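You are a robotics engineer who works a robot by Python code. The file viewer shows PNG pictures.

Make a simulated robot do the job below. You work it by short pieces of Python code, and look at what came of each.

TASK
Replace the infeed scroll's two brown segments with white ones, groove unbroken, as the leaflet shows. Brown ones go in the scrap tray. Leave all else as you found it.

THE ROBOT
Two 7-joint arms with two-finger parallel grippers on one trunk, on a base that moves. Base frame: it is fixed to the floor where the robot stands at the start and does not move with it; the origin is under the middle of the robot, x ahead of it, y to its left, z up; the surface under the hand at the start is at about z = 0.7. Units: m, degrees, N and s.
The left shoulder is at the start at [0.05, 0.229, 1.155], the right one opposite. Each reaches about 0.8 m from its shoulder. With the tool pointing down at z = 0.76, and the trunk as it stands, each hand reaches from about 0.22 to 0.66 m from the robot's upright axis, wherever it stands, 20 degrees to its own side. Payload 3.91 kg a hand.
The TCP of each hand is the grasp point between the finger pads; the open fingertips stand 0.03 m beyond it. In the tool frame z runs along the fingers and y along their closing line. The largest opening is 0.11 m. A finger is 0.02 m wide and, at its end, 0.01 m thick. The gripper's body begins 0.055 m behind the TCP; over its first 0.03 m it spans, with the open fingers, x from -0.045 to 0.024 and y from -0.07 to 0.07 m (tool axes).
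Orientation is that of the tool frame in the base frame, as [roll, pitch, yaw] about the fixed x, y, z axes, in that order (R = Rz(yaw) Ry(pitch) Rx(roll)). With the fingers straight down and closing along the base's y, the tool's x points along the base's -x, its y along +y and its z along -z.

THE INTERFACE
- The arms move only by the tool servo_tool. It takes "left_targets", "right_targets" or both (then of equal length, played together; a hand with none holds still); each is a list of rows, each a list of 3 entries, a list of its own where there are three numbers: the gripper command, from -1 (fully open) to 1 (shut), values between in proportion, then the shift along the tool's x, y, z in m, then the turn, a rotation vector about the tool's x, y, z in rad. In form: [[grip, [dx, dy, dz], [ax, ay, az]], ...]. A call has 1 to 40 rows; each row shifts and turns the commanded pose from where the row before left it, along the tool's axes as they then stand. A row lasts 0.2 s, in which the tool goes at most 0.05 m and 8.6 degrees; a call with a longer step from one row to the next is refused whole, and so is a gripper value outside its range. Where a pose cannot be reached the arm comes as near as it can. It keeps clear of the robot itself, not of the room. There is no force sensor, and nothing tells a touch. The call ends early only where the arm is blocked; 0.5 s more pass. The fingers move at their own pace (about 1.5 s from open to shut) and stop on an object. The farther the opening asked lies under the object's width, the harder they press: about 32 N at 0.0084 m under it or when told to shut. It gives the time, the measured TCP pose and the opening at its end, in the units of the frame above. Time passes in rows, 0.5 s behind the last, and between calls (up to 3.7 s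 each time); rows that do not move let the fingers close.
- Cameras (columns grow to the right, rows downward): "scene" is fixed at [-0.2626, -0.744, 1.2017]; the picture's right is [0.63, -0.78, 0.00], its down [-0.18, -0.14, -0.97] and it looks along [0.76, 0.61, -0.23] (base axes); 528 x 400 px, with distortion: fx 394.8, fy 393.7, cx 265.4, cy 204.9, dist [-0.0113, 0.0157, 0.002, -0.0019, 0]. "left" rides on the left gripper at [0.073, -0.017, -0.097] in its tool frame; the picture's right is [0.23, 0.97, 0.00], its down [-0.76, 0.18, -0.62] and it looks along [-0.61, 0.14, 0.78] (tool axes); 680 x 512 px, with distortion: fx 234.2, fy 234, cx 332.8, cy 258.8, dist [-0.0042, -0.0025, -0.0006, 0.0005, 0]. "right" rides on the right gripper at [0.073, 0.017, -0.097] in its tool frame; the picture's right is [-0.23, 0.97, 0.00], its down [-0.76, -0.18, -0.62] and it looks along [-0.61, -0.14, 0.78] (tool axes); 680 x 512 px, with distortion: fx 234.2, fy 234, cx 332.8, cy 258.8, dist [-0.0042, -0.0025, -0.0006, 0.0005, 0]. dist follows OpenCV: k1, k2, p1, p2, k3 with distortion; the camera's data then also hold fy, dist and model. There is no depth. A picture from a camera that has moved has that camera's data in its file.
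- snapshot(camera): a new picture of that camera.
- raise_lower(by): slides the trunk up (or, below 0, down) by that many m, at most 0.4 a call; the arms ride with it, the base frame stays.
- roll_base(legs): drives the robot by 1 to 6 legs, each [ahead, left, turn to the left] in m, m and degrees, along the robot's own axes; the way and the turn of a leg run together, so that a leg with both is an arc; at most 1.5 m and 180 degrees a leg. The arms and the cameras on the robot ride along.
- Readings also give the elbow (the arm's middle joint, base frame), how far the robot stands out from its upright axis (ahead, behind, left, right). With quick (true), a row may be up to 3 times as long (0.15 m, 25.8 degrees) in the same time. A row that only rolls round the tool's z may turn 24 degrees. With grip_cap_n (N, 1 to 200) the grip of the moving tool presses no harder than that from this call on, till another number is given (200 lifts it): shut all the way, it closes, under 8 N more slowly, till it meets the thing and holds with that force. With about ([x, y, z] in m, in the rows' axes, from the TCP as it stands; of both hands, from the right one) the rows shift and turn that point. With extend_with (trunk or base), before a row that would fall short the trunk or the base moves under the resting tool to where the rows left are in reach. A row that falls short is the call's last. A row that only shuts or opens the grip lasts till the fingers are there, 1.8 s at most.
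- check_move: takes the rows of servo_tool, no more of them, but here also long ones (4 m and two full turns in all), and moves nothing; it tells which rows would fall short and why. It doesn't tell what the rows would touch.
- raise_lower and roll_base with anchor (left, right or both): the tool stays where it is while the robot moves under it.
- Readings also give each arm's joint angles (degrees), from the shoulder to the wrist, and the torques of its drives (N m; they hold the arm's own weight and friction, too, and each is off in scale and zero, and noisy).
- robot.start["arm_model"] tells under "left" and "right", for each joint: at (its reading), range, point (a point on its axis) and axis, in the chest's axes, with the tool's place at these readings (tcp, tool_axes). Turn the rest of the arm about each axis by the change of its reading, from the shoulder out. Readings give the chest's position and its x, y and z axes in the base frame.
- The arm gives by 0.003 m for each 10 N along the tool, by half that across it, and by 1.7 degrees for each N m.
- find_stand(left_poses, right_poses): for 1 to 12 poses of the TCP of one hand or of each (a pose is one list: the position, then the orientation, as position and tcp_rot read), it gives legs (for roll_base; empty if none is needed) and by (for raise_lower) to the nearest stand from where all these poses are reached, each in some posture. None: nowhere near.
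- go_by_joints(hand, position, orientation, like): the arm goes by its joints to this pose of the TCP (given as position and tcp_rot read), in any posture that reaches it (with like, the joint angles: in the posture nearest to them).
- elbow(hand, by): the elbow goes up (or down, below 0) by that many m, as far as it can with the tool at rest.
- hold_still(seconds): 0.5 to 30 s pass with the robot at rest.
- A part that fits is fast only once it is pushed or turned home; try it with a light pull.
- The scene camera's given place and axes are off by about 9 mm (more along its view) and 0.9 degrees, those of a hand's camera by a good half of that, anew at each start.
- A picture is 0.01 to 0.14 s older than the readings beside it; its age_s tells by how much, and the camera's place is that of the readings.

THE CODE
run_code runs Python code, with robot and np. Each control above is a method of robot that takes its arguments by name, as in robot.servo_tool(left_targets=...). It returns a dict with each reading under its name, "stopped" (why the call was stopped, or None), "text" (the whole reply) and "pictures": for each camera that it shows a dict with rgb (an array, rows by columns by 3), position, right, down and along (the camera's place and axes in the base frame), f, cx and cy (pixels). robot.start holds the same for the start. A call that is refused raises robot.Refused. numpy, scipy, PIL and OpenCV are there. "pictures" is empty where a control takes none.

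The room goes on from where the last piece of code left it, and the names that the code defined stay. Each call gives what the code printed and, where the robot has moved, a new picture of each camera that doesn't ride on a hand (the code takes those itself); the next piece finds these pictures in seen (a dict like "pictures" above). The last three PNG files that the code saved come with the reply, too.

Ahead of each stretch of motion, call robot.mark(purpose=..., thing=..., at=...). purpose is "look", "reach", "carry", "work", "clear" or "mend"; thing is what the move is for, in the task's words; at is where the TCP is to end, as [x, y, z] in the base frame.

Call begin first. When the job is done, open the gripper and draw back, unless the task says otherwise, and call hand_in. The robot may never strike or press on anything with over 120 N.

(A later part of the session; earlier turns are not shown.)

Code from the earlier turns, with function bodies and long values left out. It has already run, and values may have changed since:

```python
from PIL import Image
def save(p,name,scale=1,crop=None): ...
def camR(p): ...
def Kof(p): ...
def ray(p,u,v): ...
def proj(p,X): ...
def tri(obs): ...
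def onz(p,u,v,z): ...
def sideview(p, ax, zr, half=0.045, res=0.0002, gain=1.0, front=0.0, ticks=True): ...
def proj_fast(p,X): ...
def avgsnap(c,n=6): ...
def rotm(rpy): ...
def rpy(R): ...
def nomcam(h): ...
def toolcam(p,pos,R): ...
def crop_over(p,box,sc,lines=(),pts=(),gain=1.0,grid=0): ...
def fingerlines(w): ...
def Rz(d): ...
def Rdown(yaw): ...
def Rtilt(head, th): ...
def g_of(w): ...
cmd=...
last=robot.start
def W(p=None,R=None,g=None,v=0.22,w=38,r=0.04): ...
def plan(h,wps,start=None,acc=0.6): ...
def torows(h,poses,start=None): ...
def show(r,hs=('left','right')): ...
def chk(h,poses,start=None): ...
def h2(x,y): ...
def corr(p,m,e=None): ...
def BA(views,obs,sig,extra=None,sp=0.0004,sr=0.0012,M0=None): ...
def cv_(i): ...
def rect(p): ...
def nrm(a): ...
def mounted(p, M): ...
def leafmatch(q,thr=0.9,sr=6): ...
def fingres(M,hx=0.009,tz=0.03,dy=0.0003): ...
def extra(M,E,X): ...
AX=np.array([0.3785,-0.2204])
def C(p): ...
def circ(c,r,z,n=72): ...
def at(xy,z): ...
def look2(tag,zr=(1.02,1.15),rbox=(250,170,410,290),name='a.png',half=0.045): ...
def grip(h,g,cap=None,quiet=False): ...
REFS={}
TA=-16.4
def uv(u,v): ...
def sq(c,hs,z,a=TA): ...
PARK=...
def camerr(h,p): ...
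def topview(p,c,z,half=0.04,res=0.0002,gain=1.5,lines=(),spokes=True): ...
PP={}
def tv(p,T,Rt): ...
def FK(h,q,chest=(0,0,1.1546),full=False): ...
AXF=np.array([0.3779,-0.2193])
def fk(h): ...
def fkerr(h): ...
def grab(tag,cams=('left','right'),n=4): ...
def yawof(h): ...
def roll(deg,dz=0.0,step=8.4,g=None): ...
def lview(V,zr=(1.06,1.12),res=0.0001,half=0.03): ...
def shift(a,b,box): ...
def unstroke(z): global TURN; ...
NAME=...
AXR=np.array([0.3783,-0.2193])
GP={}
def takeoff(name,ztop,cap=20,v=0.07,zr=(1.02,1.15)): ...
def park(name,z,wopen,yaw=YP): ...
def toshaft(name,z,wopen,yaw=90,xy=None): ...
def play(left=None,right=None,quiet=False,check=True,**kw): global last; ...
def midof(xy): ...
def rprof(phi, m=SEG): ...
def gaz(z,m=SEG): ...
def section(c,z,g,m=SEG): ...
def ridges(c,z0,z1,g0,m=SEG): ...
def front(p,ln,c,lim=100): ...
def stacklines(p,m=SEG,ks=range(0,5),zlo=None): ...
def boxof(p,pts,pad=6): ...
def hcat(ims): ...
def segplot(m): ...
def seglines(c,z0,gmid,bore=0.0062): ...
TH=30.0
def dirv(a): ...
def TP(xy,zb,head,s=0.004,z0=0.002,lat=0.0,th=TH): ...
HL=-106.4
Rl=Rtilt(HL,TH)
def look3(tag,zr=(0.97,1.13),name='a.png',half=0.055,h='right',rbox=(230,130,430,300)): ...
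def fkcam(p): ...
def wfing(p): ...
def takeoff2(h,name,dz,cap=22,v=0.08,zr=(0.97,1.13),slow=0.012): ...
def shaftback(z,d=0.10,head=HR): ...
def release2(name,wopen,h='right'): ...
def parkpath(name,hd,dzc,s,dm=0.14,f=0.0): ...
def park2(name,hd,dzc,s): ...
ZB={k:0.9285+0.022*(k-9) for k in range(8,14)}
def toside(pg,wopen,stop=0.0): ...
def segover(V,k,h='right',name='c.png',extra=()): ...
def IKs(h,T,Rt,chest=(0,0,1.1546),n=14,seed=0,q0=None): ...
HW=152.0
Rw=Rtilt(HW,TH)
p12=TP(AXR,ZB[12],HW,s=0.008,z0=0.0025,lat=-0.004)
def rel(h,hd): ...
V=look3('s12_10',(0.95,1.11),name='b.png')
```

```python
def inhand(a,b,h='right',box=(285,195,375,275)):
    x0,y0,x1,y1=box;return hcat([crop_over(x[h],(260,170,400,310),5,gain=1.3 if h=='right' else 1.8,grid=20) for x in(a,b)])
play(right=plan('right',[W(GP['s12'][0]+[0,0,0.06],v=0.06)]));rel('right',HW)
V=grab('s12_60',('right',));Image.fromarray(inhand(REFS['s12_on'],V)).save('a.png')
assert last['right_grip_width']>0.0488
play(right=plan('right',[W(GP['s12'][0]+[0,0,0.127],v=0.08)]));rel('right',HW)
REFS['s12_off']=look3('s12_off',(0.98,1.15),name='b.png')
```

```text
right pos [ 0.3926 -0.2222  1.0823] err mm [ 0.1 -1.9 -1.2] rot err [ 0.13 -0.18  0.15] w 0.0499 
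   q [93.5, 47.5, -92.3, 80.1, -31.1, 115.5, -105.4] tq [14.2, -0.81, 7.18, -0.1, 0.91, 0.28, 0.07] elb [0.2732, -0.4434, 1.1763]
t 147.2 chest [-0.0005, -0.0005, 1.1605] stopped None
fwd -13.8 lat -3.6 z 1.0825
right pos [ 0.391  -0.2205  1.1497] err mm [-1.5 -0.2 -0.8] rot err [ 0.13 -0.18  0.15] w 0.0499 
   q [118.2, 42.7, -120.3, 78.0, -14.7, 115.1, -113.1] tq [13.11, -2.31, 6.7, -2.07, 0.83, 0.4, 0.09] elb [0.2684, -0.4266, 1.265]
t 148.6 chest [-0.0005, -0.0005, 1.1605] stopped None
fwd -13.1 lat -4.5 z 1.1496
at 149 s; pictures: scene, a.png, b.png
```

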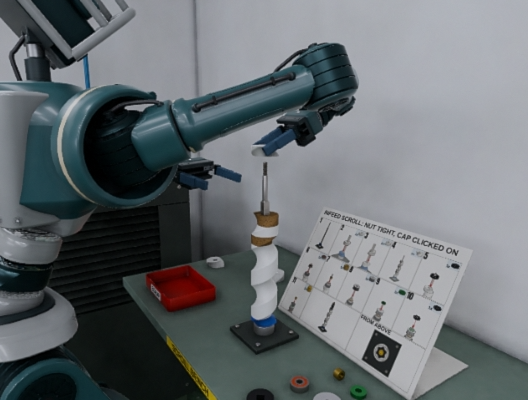

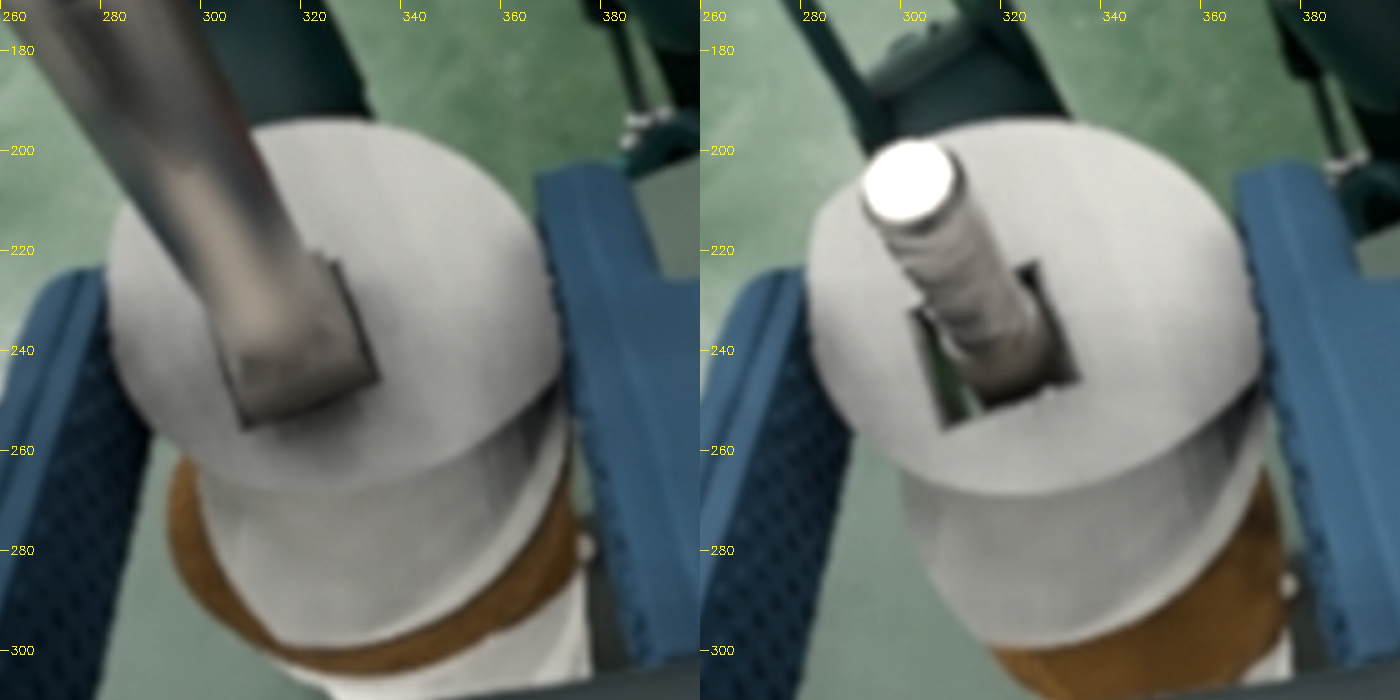

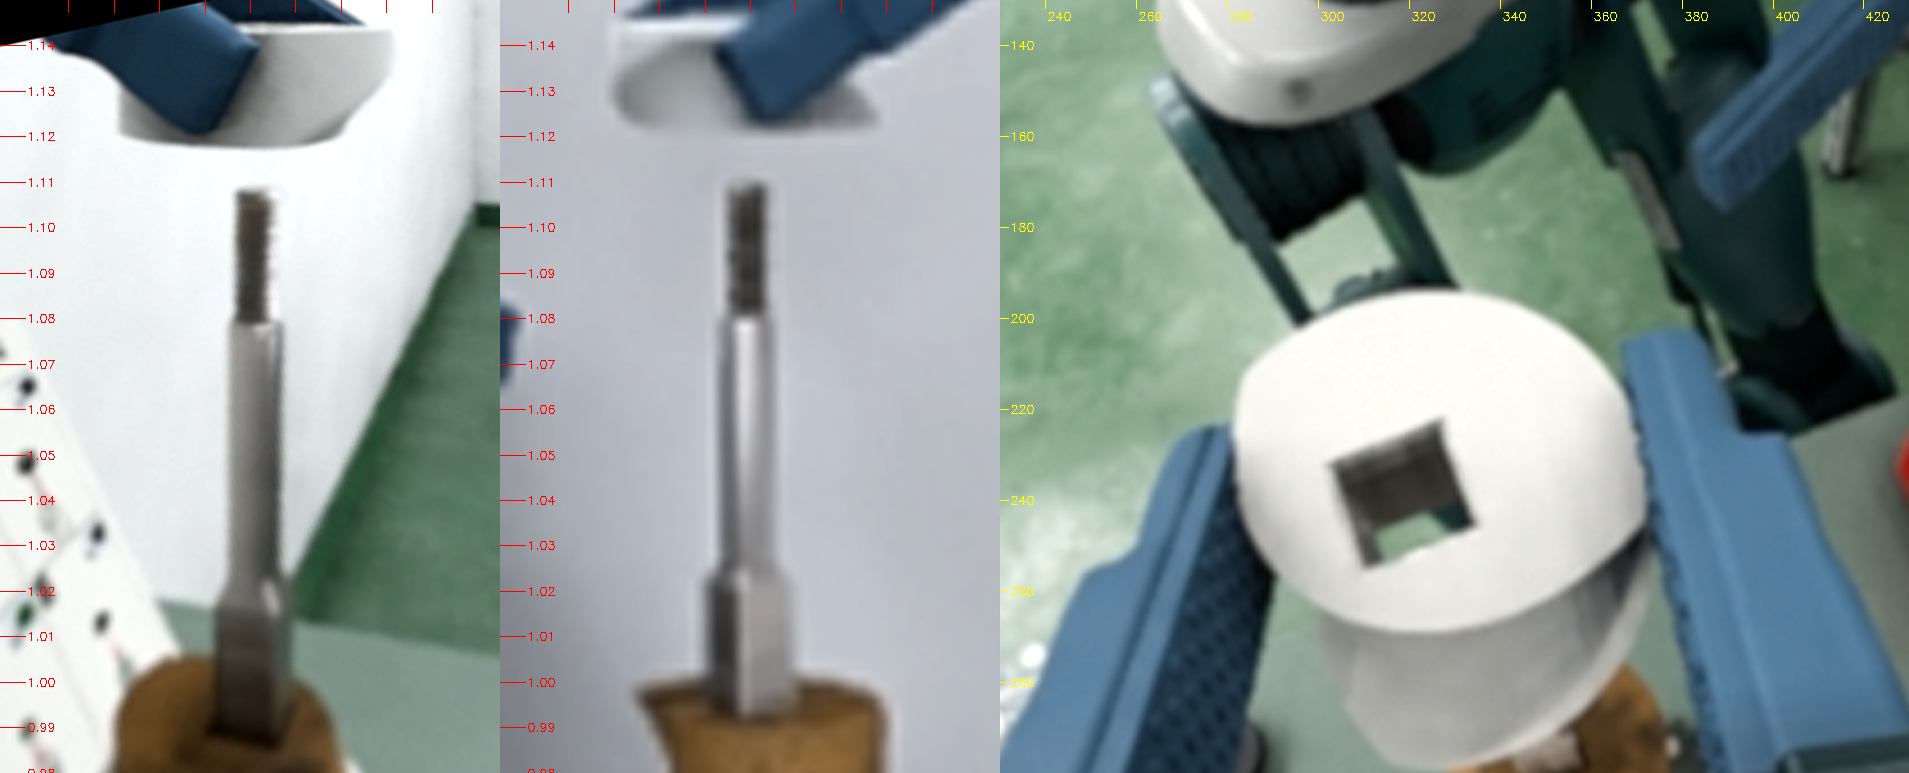

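```python
q=TP(PARK['s12'],0.7,42,s=0.008,lat=-0.0045);q[2]=0.7275;Rq=Rtilt(42,TH)
pr=plan('right',[W([0.365,-0.36,1.147],Rtilt(115,TH),r=0.07),W(q+[0,0,0.08],Rq,r=0.05),W(q+[0,0,0.011],v=0.12),W(q,v=0.025)])
p11=TP(AXR,ZB[11],HL,s=0.005,z0=0.003,lat=0.0045)
pl=plan('left',[W(p11-dirv(HL)*0.07+[0,0,0.01],Rl,g_of(0.082),v=0.1,r=0.03),W(p11-dirv(HL)*0.02,v=0.08,r=0.01),W(p11,v=0.04)])
pl=[tuple(cmd['left'])]*max(0,len(pr)-len(pl))+pl
print(len(pr),len(pl))
robot.mark(purpose='carry',thing=NAME['s12'],at=list(q))
play(pl,pr);fkerr('right');fkerr('left');rel('left',HL)
REFS['s12_park']=grab('s12_park',('right',));PP['s12']=[np.array(cmd['right'][0]),np.array(cmd['right'][1])]
Image.fromarray(inhand(REFS['s12_off'],REFS['s12_park'])).save('b.png')
def segown(V,k,h='left',name='c.png'):
    q=fkcam(V[h]);ls=[section(AX,ZB[k+1],gaz(ZB[k+1])),sq(AX,0.007,ZB[k+1]),circ(AX,.006,1.081),sq(AX,0.007,1.019)]
    a=crop_over(q,(240,140,440,320),4.6,ls,gain=1.2 if h=='right' else 2.0,grid=20)
    q=C(V['scene']);ls=wfing(V[h])+stacklines(q,ks=(k-9,k-8),zlo=ZB[k]);bx=boxof(q,[circ(AX,.06,ZB[k]-.02),circ(AX,.06,ZB[k+1]+.03)]);b=crop_over(q,bx,min(900/(bx[2]-bx[0]),828/(bx[3]-bx[1])),ls,gain=1.4)
    Image.fromarray(hcat([a,b])).save(name)
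V=grab('s11_pre',('left','scene'));segown(V,11)
```

```text
21 21
left pos [ 0.3871 -0.2045  1.0009] err mm [-0.   0.7  1.7] rot err [-0.01 -0.05  0.39] w 0.0818 
   q [88.1, 5.6, -99.5, 85.1, -44.4, 31.9, -56.0] tq [17.64, -0.36, 6.17, 0.17, 0.41, -0.46, 0.1] elb [0.3601, 0.2399, 1.15]
right pos [ 0.142  -0.5381  0.7261] err mm [-1.6 -2.3 -1.4] rot err [-0.07 -0.07 -0.17] w 0.0499 
   q [134.1, 141.8, -142.8, 63.8, -53.7, 80.1, -120.8] tq [-3.19, -7.39, 5.16, 2.74, 0.65, 0.32, 0.12] elb [-0.1055, -0.4287, 0.9861]
t 153.2 chest [-0.0006, -0.0003, 1.1604] stopped None
right FK [ 0.1428 -0.5374  0.7262] -cmd [-0.9 -1.6 -1.3] [-0.1  -0.05 -0.05] -axis [-235.1 -318.1]
left FK [ 0.3862 -0.2059  1.0001] -cmd [-1.  -0.6  0.9] [ 0.11 -0.06  0.25] -axis [ 8.3 13.4]
fwd -15.2 lat 4.1 z 1.0001
at 153 s; pictures: scene, b.png, c.png
```

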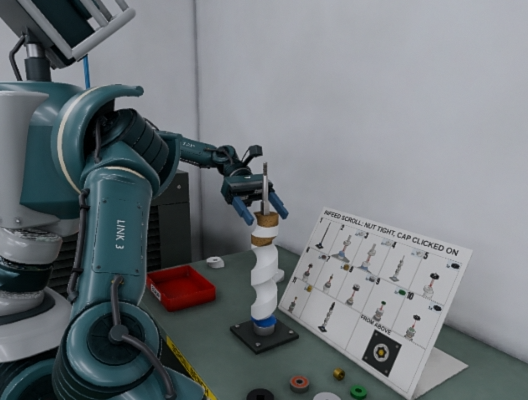

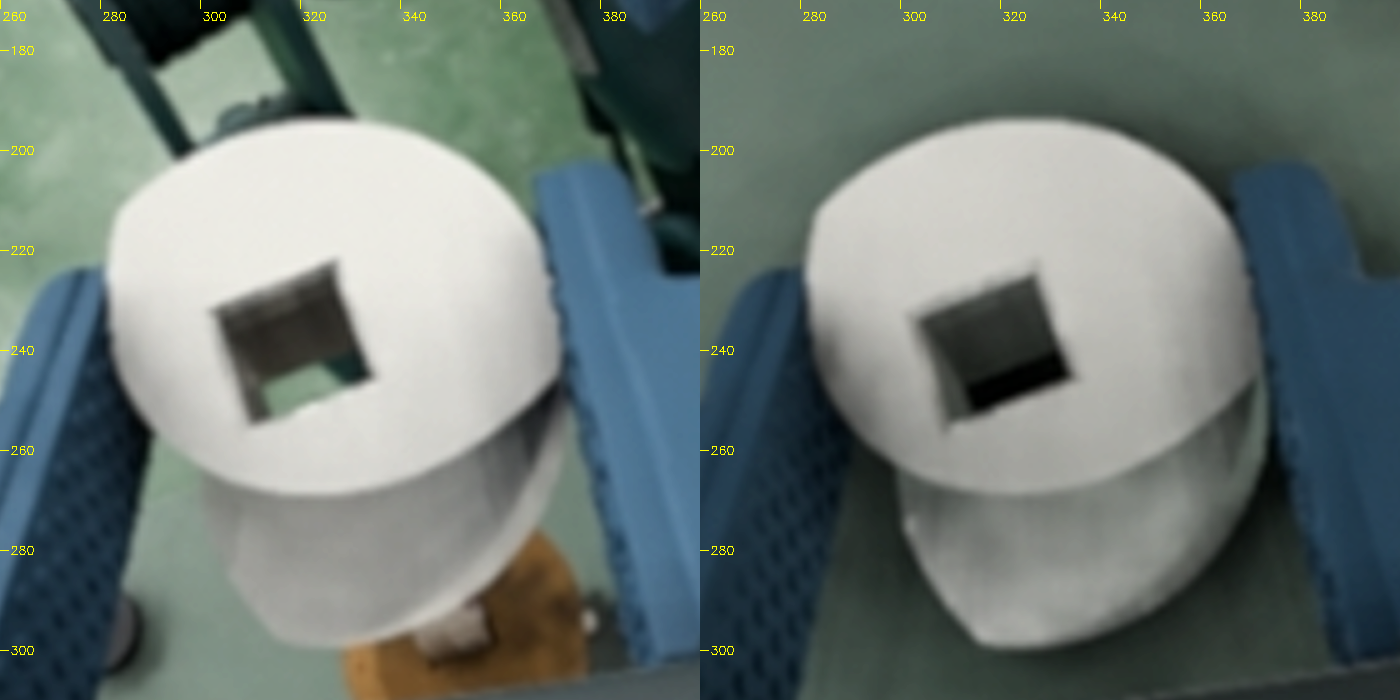

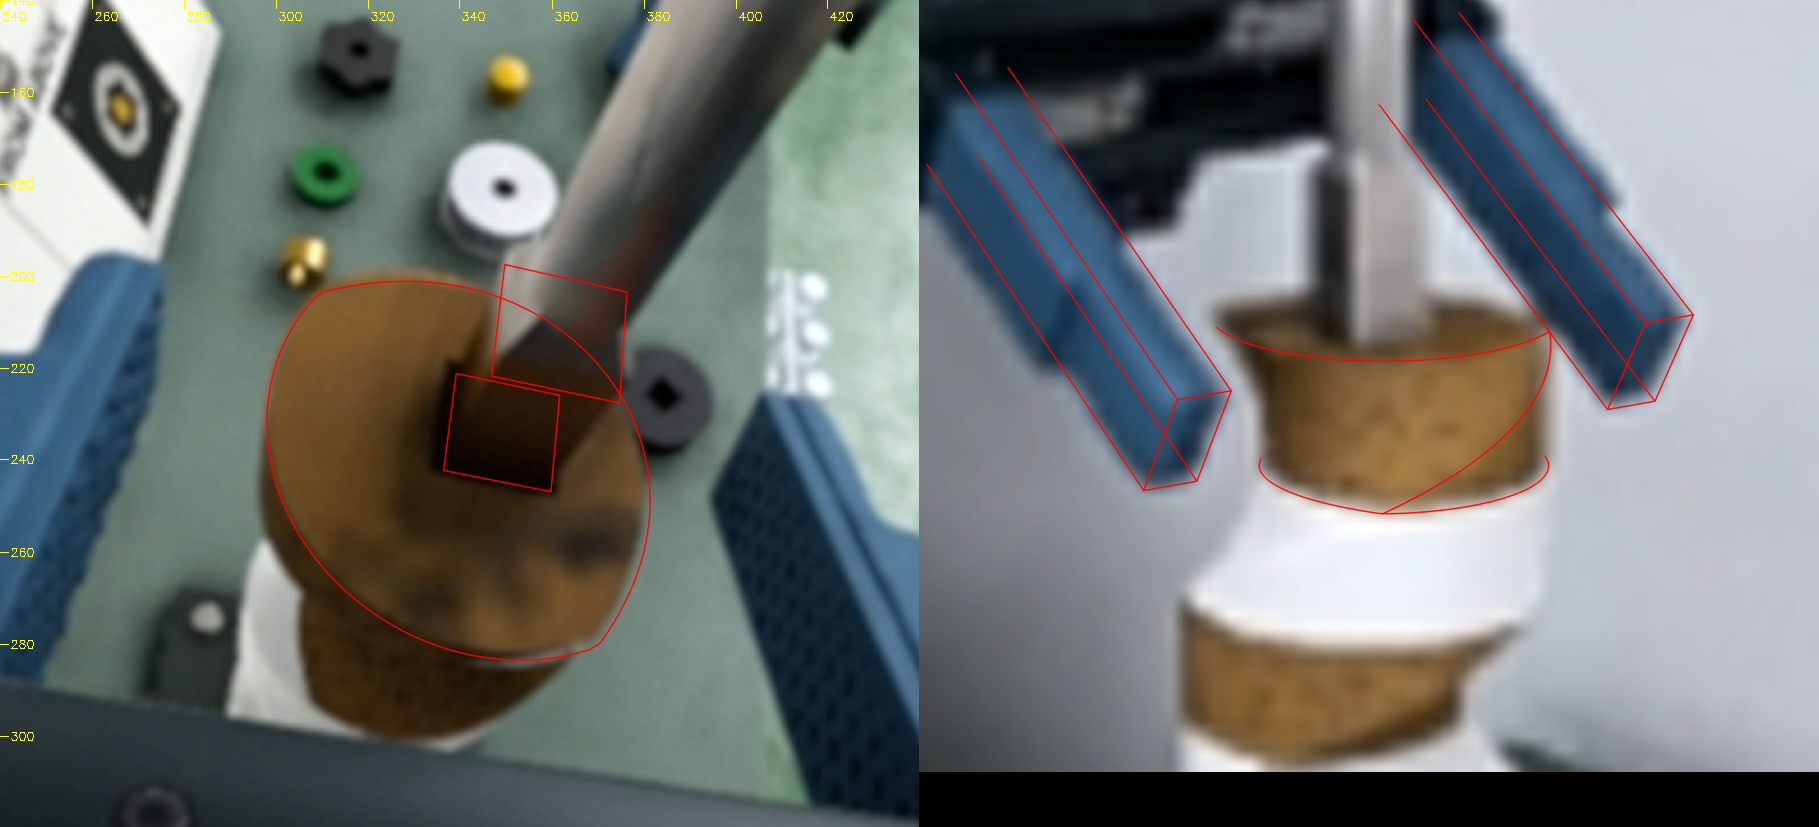

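```python
release2('s12',0.078)
robot.mark(purpose='work',thing=NAME['s11'],at=list(p11+[0,0,0.15]))
play(left=[(cmd['left'][0]+dirv(HL+90)*0.0008+[0,0,-0.0005],Rl,g_of(0.064))],quiet=True)
grip('left',1.0,30);rel('left',HL);GP['s11']=[np.array(cmd['left'][0]),Rl]
REFS['s11_on']=grab('s11_on',('left','scene'))
play(left=plan('left',[W(cmd['left'][0]+[0,0,0.012],v=0.03),W(cmd['left'][0]+[0,0,0.07],v=0.06)]));rel('left',HL)
V=grab('s11_70',('left',))
def inhandL(*xs): return hcat([crop_over(x['left'],(270,170,410,310),4.4,gain=2.0,grid=20) for x in xs])
Image.fromarray(inhandL(REFS['s11_on'],V)).save('a.png')
```

```text
left pos [ 0.3886 -0.2054  0.9995] err mm [0.7 0.1 0.8] rot err [ 0.08 -0.08  0.49] w 0.0483 
   q [87.9, 5.7, -99.4, 85.0, -44.4, 32.0, -56.2] tq [16.98, -0.03, 5.99, 0.43, 0.36, -0.54, 0.06] elb [0.3585, 0.2379, 1.145]
t 155.8 chest [-0.0006, -0.0004, 1.1604] stopped None
fwd -15.9 lat 4.8 z 0.9995
left pos [ 0.388  -0.2048  1.0691] err mm [0.1 0.7 0.4] rot err [ 0.08 -0.08  0.39] w 0.0482 
   q [96.4, 6.2, -96.8, 86.3, -40.8, 35.0, -51.0] tq [17.08, 0.31, 6.23, -0.77, 0.45, -0.66, -0.01] elb [0.3579, 0.2431, 1.1902]
t 157.6 chest [0.0002, 0.0001, 1.1594] stopped None
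fwd -16.4 lat 5.9 z 1.0692
at 158 s; pictures: scene, b.png, a.png
```

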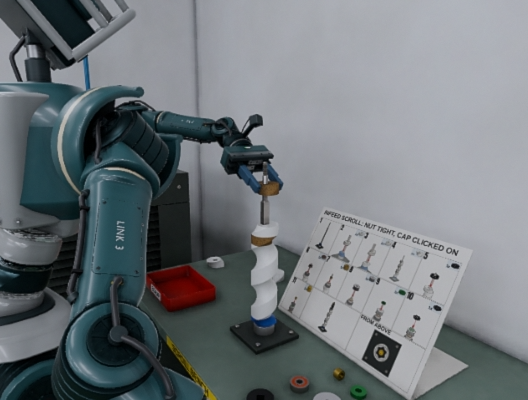

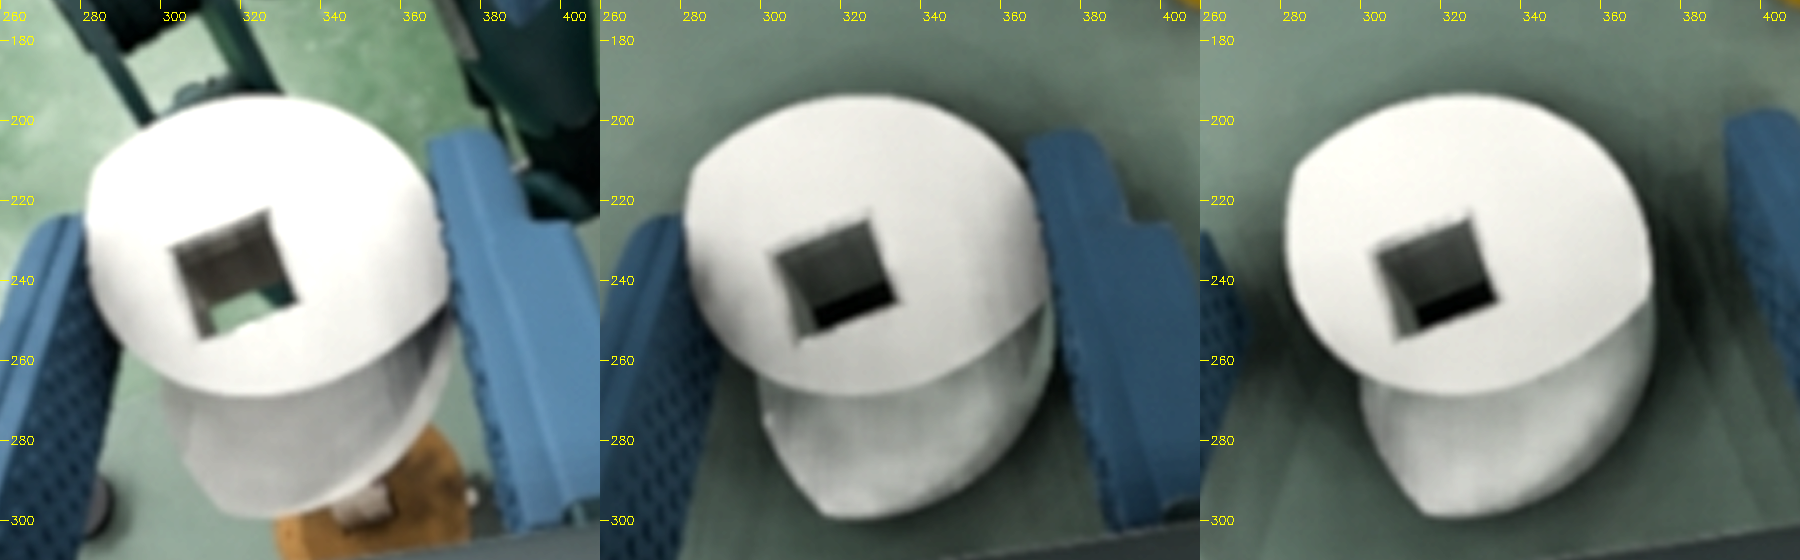

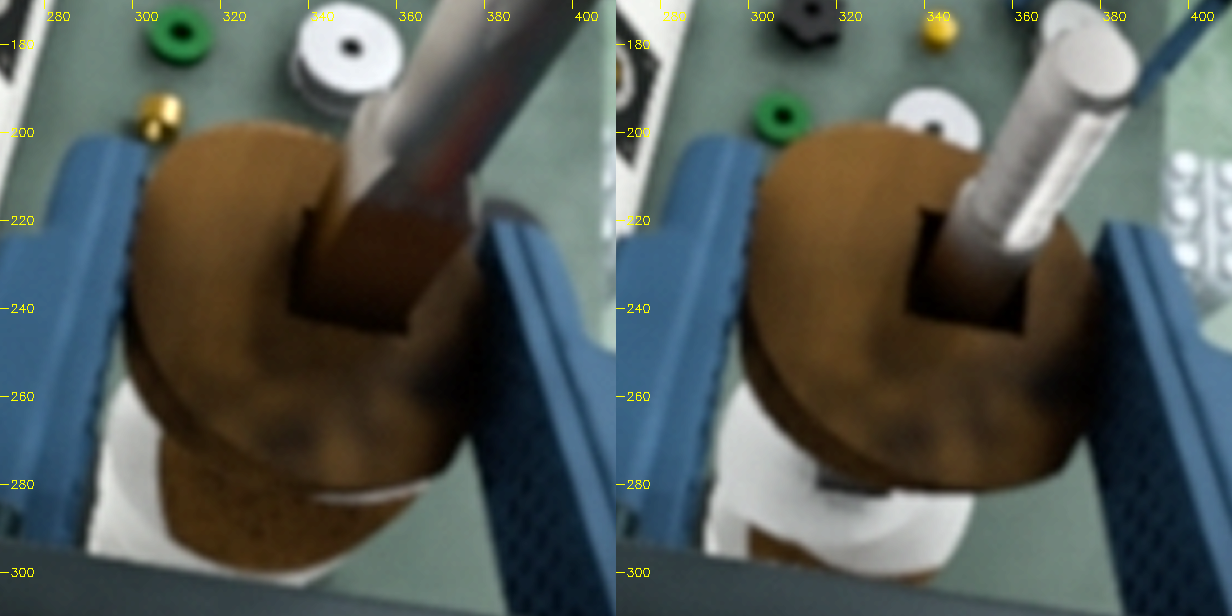

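```python
s2=lambda x,y:((x+.5)/2.5-.5,(y+.5)/2.5-.5)
TR_=[tri([(cv_(0),347,84.5),(cv_(3),*h2(1038,104)),(cv_(6),*s2(420,755))]),tri([(cv_(0),414,135),(cv_(3),*h2(1229,127)),(cv_(6),*s2(364,684))]),tri([(cv_(0),381,181),(cv_(3),*h2(1141,275)),(cv_(6),*s2(471,661))]),tri([(cv_(0),318.5,141),(cv_(3),*h2(971,258)),(cv_(6),*s2(540,712))])]
for t in TR_: print(t,(Rz(-TA)@t[0]))
TC=np.array([t[0] for t in TR_]);zr=TC[:,2].mean()
ls=[np.c_[np.vstack([TC,TC[:1]])[:,:2],np.full(5,z)] for z in(zr,0.7)]
Image.fromarray(hcat([crop_over(p,boxof(p,ls),sc,ls,gain=1.8) for p,sc in((cv_(6),8),(fkcam(REFS['disc_off']['right']),6),(cv_(0),5))])).save('a.png')
```

```text
(array([0.2957, 0.0324, 0.7299]), [0.0031, 0.0043, 0.0019]) [0.2745 0.1146 0.7299]
(array([0.3545, 0.2199, 0.7393]), [0.0022, 0.0025, 0.0004]) [0.278  0.311  0.7393]
(array([0.4844, 0.1815, 0.7396]), [0.0012, 0.0002, 0.0011]) [0.4135 0.3109 0.7396]
(array([ 0.4229, -0.0116,  0.7433]), [0.0065, 0.0093, 0.0052]) [0.409  0.1083 0.7433]
at 158 s; pictures: a.png
```

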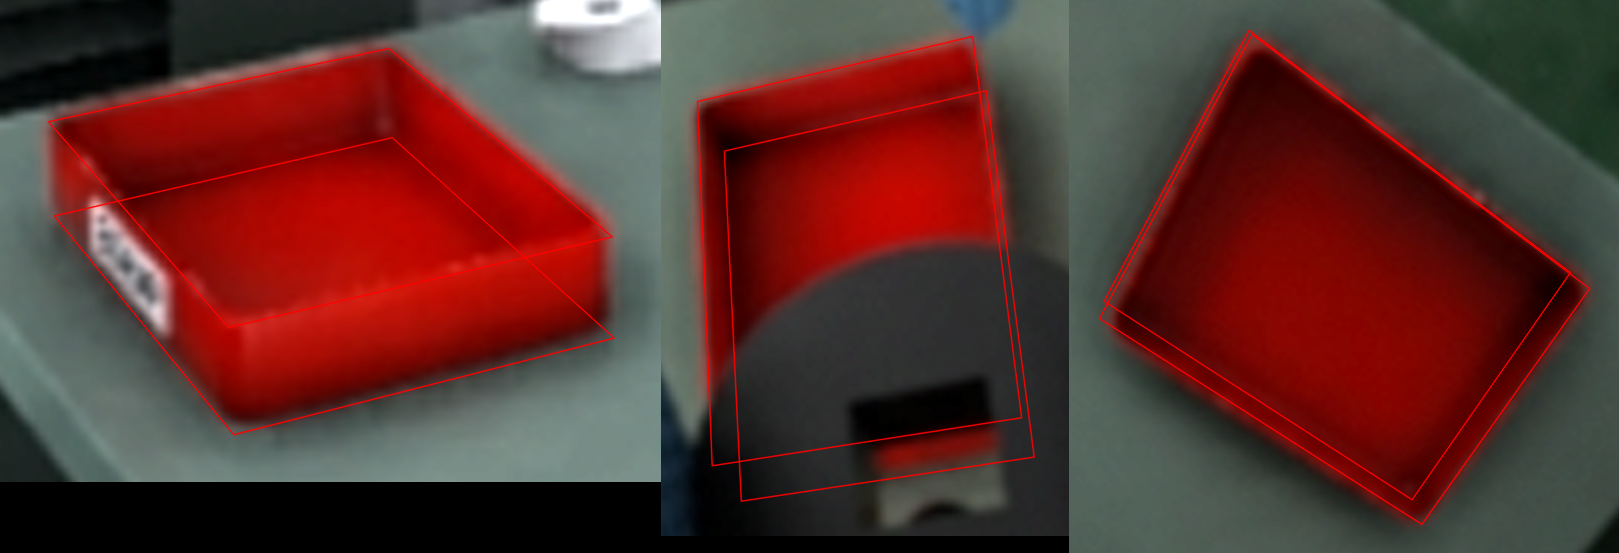

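```python
bL=Rl.T@(at(AXF,ZB[11])-REFS['s11_on']['left']['fk'][0]);print(bL)
def traypose(v,b,th=48):
    R=Rtilt(HL,th);return at(uv(0.344,v),0.7035+0.03*np.sin(np.radians(th-TH)))-R@b,R
qt,Rt_=traypose(0.168,bL)
top=GP['s11'][0]+[0,0,0.152]
pl=plan('left',[W(top,v=0.09,r=0.004),W(top-dirv(HL)*0.13,r=0.07),W(qt+[0,0,0.09],Rt_,r=0.05),W(qt+[0,0,0.012],v=0.12),W(qt,v=0.03)])
print(len(pl),qt);chk('left',pl)
p10=TP(AXR,ZB[10],HW,s=0.006,z0=0.0025,lat=0.0045)+[0.0013,0.0015,0.003]
def toW(pg,zmid):
    p=cmd['right'][0]
    return [W(p+[0,0,0.07],v=0.15,r=0.04),W(TP(AXR,zmid,100)-dirv(100)*0.13,Rtilt(95,TH),g_of(0.082),r=0.06),W(TP(AXR,zmid,118),Rtilt(118,TH),v=0.14,r=0.005),W(at(pg,zmid+0.018),Rw,v=0.1,r=0.004),W(pg,v=0.05)]
wr=toW(p10,0.985);pr=plan('right',wr);print(len(pr));chk('right',pr)
chk('right',plan('right',wr+[W(p10+[0,0,0.172],v=0.12)]))
```

```text
[-0.0154  0.0048  0.0273]
22 [0.384  0.0692 0.7433]
every row is in reach
23
every row is in reach
every row is in reach
at 158 s; pictures: scene
```

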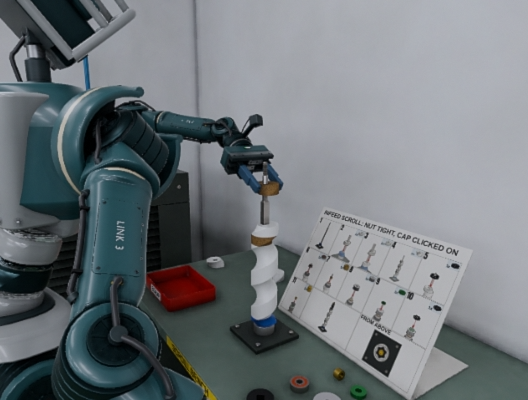

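```python
print(np.round([np.linalg.norm(a[0]-b[0]) for a,b in zip(pl,pr)],2))
robot.mark(purpose='carry',thing=NAME['s11'],at=list(qt))
play(pl,pr);fkerr('left');fkerr('right');rel('right',HW)
V=grab('tray1',('left','right','scene'));segown(V,10,'right')
Image.fromarray(crop_over(V['left'],(200,100,480,330),4,gain=2.2,grid=20)).save('a.png')
```

```text
[0.53 0.52 0.5  0.47 0.45 0.43 0.42 0.41 0.39 0.36 0.34 0.33 0.32 0.32 0.33 0.34 0.36 0.37 0.38 0.39 0.39 0.39]
left pos [0.3848 0.0704 0.7422] err mm [ 0.8  1.2 -1.1] rot err [-0.34  0.26 -0.13] w 0.0482 
   q [67.3, 37.0, -110.6, 88.6, -57.3, 36.7, -83.7] tq [14.13, 1.53, 3.94, 1.92, 0.16, -0.32, 0.08] elb [0.2874, 0.4001, 1.0517]
right pos [ 0.3896 -0.2309  0.9799] err mm [-1.1 -2.1  0.2] rot err [ 0.18  0.02 -0.16] w 0.0816 
   q [97.4, 44.4, -118.4, 78.1, -29.8, 103.8, -125.3] tq [13.69, -0.61, 6.34, -0.31, 0.65, 0.35, 0.05] elb [0.2835, -0.4331, 1.1807]
t 162.6 chest [0.0001, 0.0001, 1.1597] stopped None
left FK [0.3847 0.0705 0.7423] -cmd [ 0.8  1.3 -1. ] [-0.35  0.24 -0.03] -axis [  6.8 289.8]
right FK [ 0.3901 -0.2303  0.9797] -cmd [-0.6 -1.5  0. ] [ 0.2  -0.01 -0.11] -axis [ 12.2 -11. ]
fwd -15.9 lat 4.0 z 0.9797
at 163 s; pictures: scene, c.png, a.png
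```

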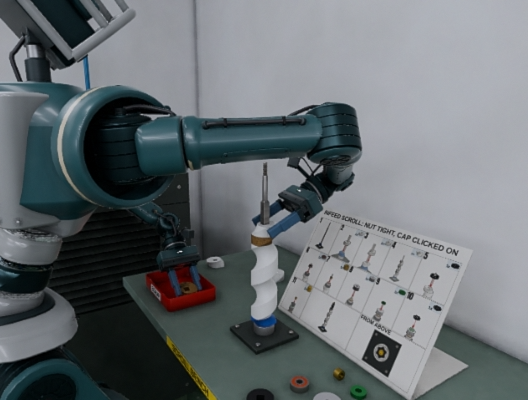

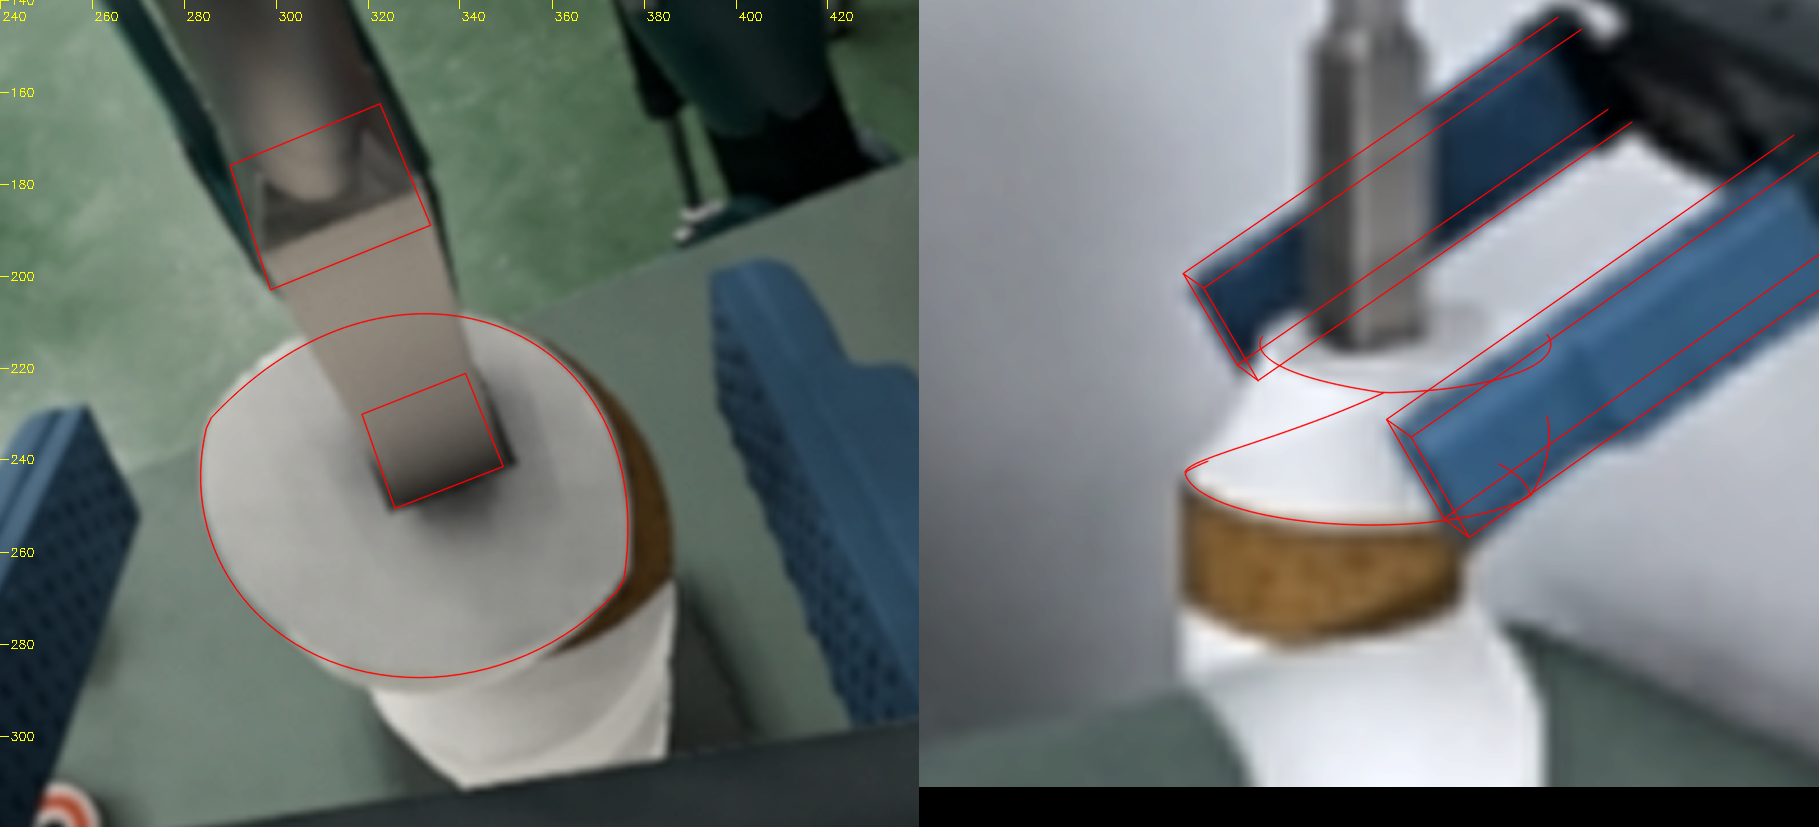

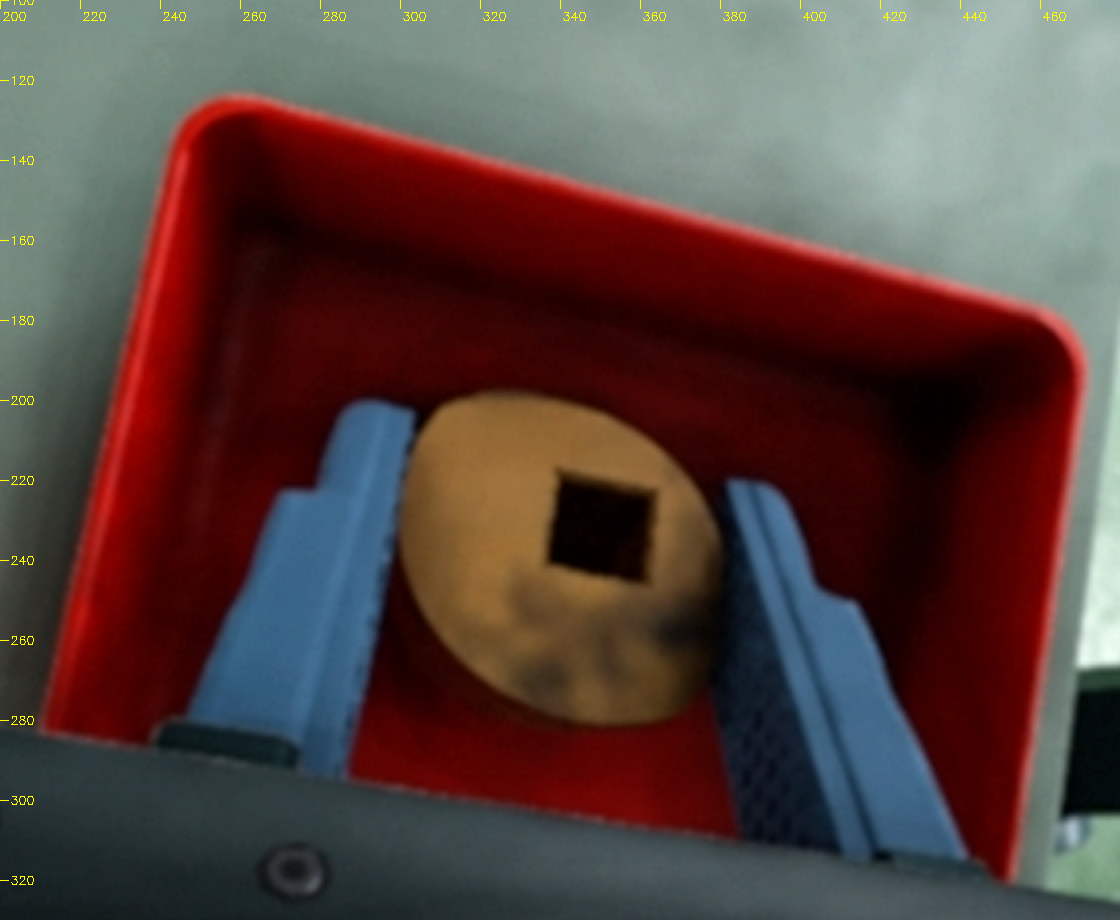

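```python
robot.mark(purpose='clear',thing=NAME['s11'],at=list(qt+[0,0,0.08]))
play(left=[(cmd['left'][0],cmd['left'][1],g_of(0.074))]*3,right=plan('right',[W(cmd['right'][0]+[0,0,-0.0025],None,g_of(0.064),v=0.01)]),quiet=True);rel('right',HW)
Vt=grab('tray1rel',('left',))
robot.mark(purpose='work',thing=NAME['s10'],at=list(cmd['right'][0]+[0,0,0.172]))
grip('right',1.0,30);rel('right',HW);GP['s10']=[np.array(cmd['right'][0]),Rw]
REFS['s10_on']=grab('s10_on',('right','scene'))
p9=TP(AXR,ZB[9],HL,s=0.008,z0=0.0025,lat=-0.0048)
wait=p9-dirv(HL)*0.15+[0,0,0.03]
pr=plan('right',[W(cmd['right'][0]+[0,0,0.012],v=0.03),W(cmd['right'][0]+[0,0,0.085],v=0.06)])
pl=plan('left',[W(qt+[0,0,0.08],v=0.15,r=0.05),W(wait,Rl,g_of(0.082))])
play(pl,pr);rel('right',HW)
V=grab('s10_85',('right','left'))
Image.fromarray(hcat([inhand(REFS['s10_on'],V),crop_over(Vt['left'],(200,100,480,330),3,gain=2.2)])).save('a.png')
```

```text
fwd -15.4 lat 3.8 z 0.9770
right pos [ 0.3896 -0.2305  0.975 ] err mm [-1.1 -1.7 -2.2] rot err [ 0.09  0.06 -0.19] w 0.0505 
   q [97.0, 44.3, -118.4, 78.0, -30.0, 103.6, -125.4] tq [13.67, -0.71, 6.17, -0.43, 0.74, 0.42, 0.05] elb [0.285, -0.4321, 1.1827]
t 164.3 chest [0.0002, 0.0001, 1.1597] stopped None
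fwd -15.6 lat 3.9 z 0.9765
left pos [ 0.4196 -0.0601  0.9867] err mm [-0.1  1.5  2. ] rot err [-0.25 -0.13 -0.05] w 0.0814 
   q [82.8, 29.0, -95.0, 94.4, -42.5, 43.5, -68.5] tq [16.87, 0.61, 6.12, 1.67, 0.49, -0.36, 0.0] elb [0.3265, 0.3598, 1.1246]
right pos [ 0.3894 -0.2323  1.0628] err mm [-1.3 -3.5  0.6] rot err [ 0.09  0.06 -0.19] w 0.0505 
   q [105.3, 46.5, -115.2, 80.6, -25.2, 110.0, -117.4] tq [13.72, -1.19, 6.61, -0.9, 0.77, 0.41, 0.01] elb [0.2692, -0.4425, 1.2106]
t 166.7 chest [0.0011, 0.0007, 1.1631] stopped None
fwd -16.1 lat 4.3 z 1.0633
at 167 s; pictures: scene
```

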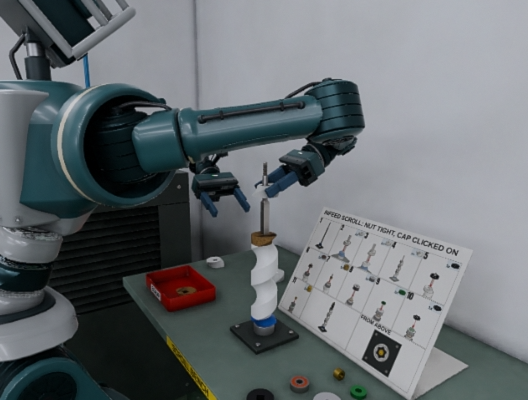

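```python
Image.fromarray(hcat([inhand(REFS['s10_on'],V),crop_over(Vt['left'],(200,100,480,330),3,gain=2.2)])).save('d.png')
top10=GP['s10'][0]+[0,0,0.171]
for hold,hd in(([0.40,-0.36,1.15],130),([0.39,-0.35,1.14],115),([0.385,-0.36,1.12],100)):
    pr=plan('right',[W(top10,v=0.09,r=0.004),W(hold,Rtilt(hd,TH),v=0.15)]);chk('right',pr)
```

```text
right hand would fall short: row 8, 9, 10 (row 8: joint 3, 6 at its end (1 is at the shoulder); short by 0.011 m and 2.0 degrees; the last pose is in reach with the trunk moved by 0.05 m; with extend_with the robot looks for a place from which the rows are in reach)
every row is in reach
every row is in reach
at 167 s; pictures: scene
```

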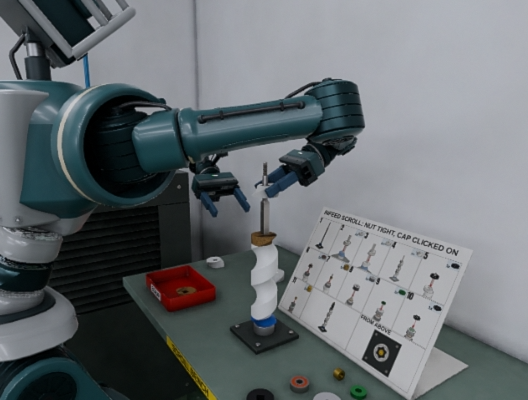

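```python
Image.fromarray(inhand(REFS['s10_on'],V)).save('a.png')
Image.fromarray(crop_over(Vt['left'],(200,100,480,330),2.5,gain=2.2)).save('b.png')
```

```text
at 167 s; pictures: a.png, b.png
```

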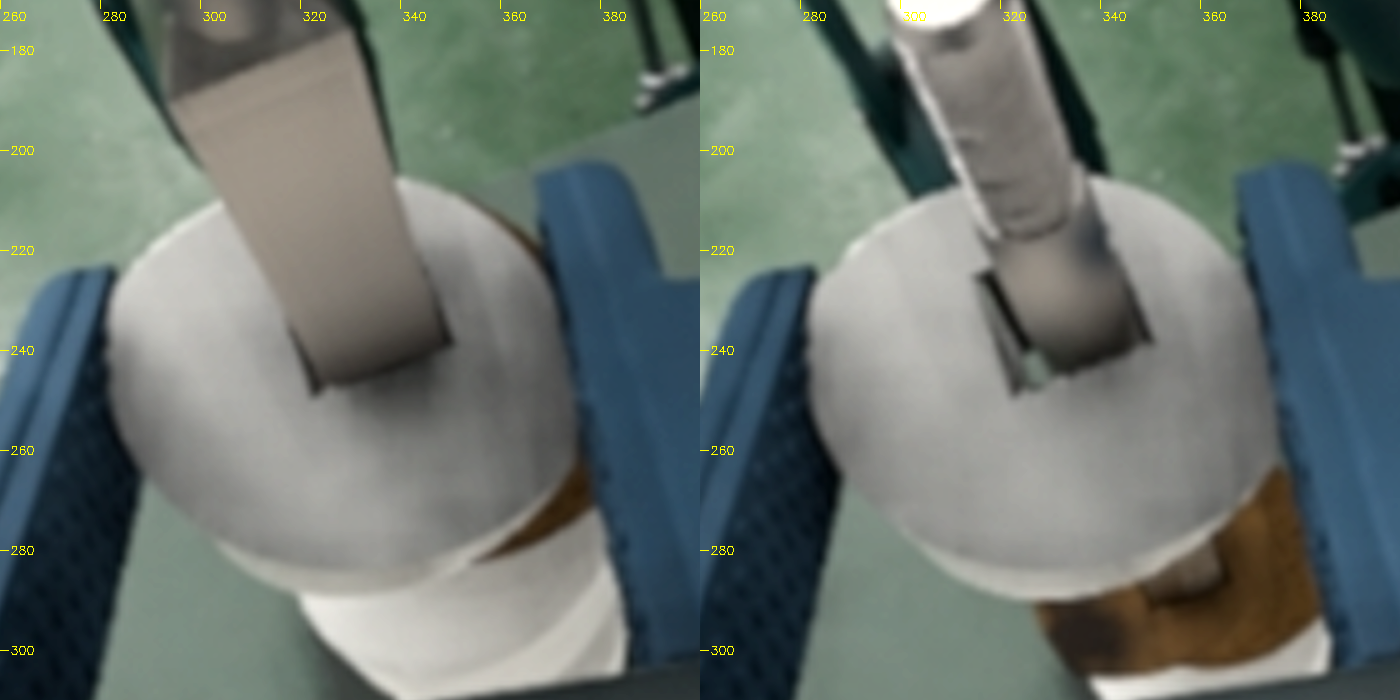

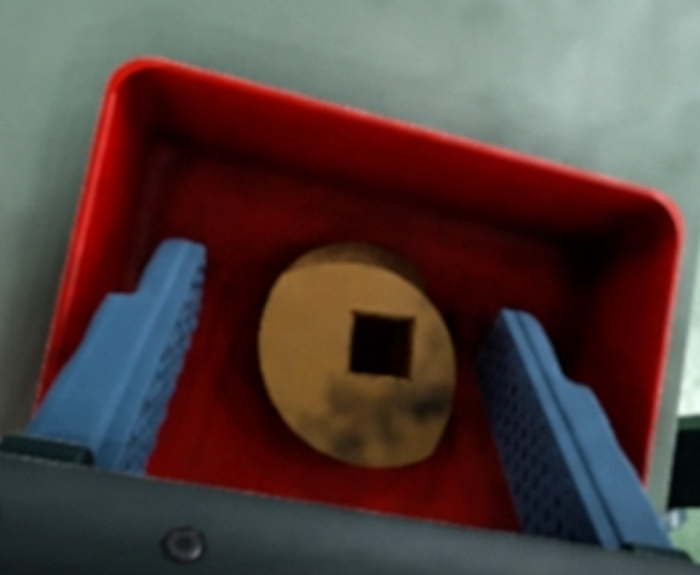

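```python
HOLD=np.array([0.39,-0.355,1.142])
pr=plan('right',[W(top10,v=0.09,r=0.004),W(HOLD,Rtilt(112,TH),v=0.15)])
p9c=p9+[0.0005,0,-0.001]
pl=[tuple(cmd['left'])]*7+plan('left',[W(p9c-dirv(HL)*0.04+[0,0,0.003],v=0.14,r=0.01),W(p9c,v=0.05)])
robot.mark(purpose='reach',thing=NAME['s9'],at=list(p9c))
play(pl,pr);rel('left',HL)
V=grab('s9_pre',('left','right','scene'));segown(V,9);REFS['s10_off']=V
save(V['right'],'r.png',1.6)
```

```text
left pos [ 0.3781 -0.2025  0.9511] err mm [ 0.2  3.  -2.6] rot err [-0.25 -0.13 -0.05] w 0.0814 
   q [82.5, 5.6, -100.8, 84.8, -47.1, 29.8, -59.2] tq [17.48, -0.25, 5.92, 1.44, 0.32, -0.61, 0.09] elb [0.36, 0.243, 1.1106]
right pos [ 0.3913 -0.3566  1.1421] err mm [ 1.3 -1.6  0.1] rot err [ 0.26 -0.11  0.25] w 0.0505 
   q [125.7, 70.5, -123.3, 78.6, -19.4, 106.4, -96.3] tq [10.39, -6.43, 6.77, -0.95, 0.9, 0.06, 0.05] elb [0.1505, -0.5151, 1.2176]
t 170.4 chest [-0.0007, 0.0004, 1.1562] stopped None
fwd -14.8 lat -4.8 z 0.9525
at 170 s; pictures: scene, c.png, r.png
```

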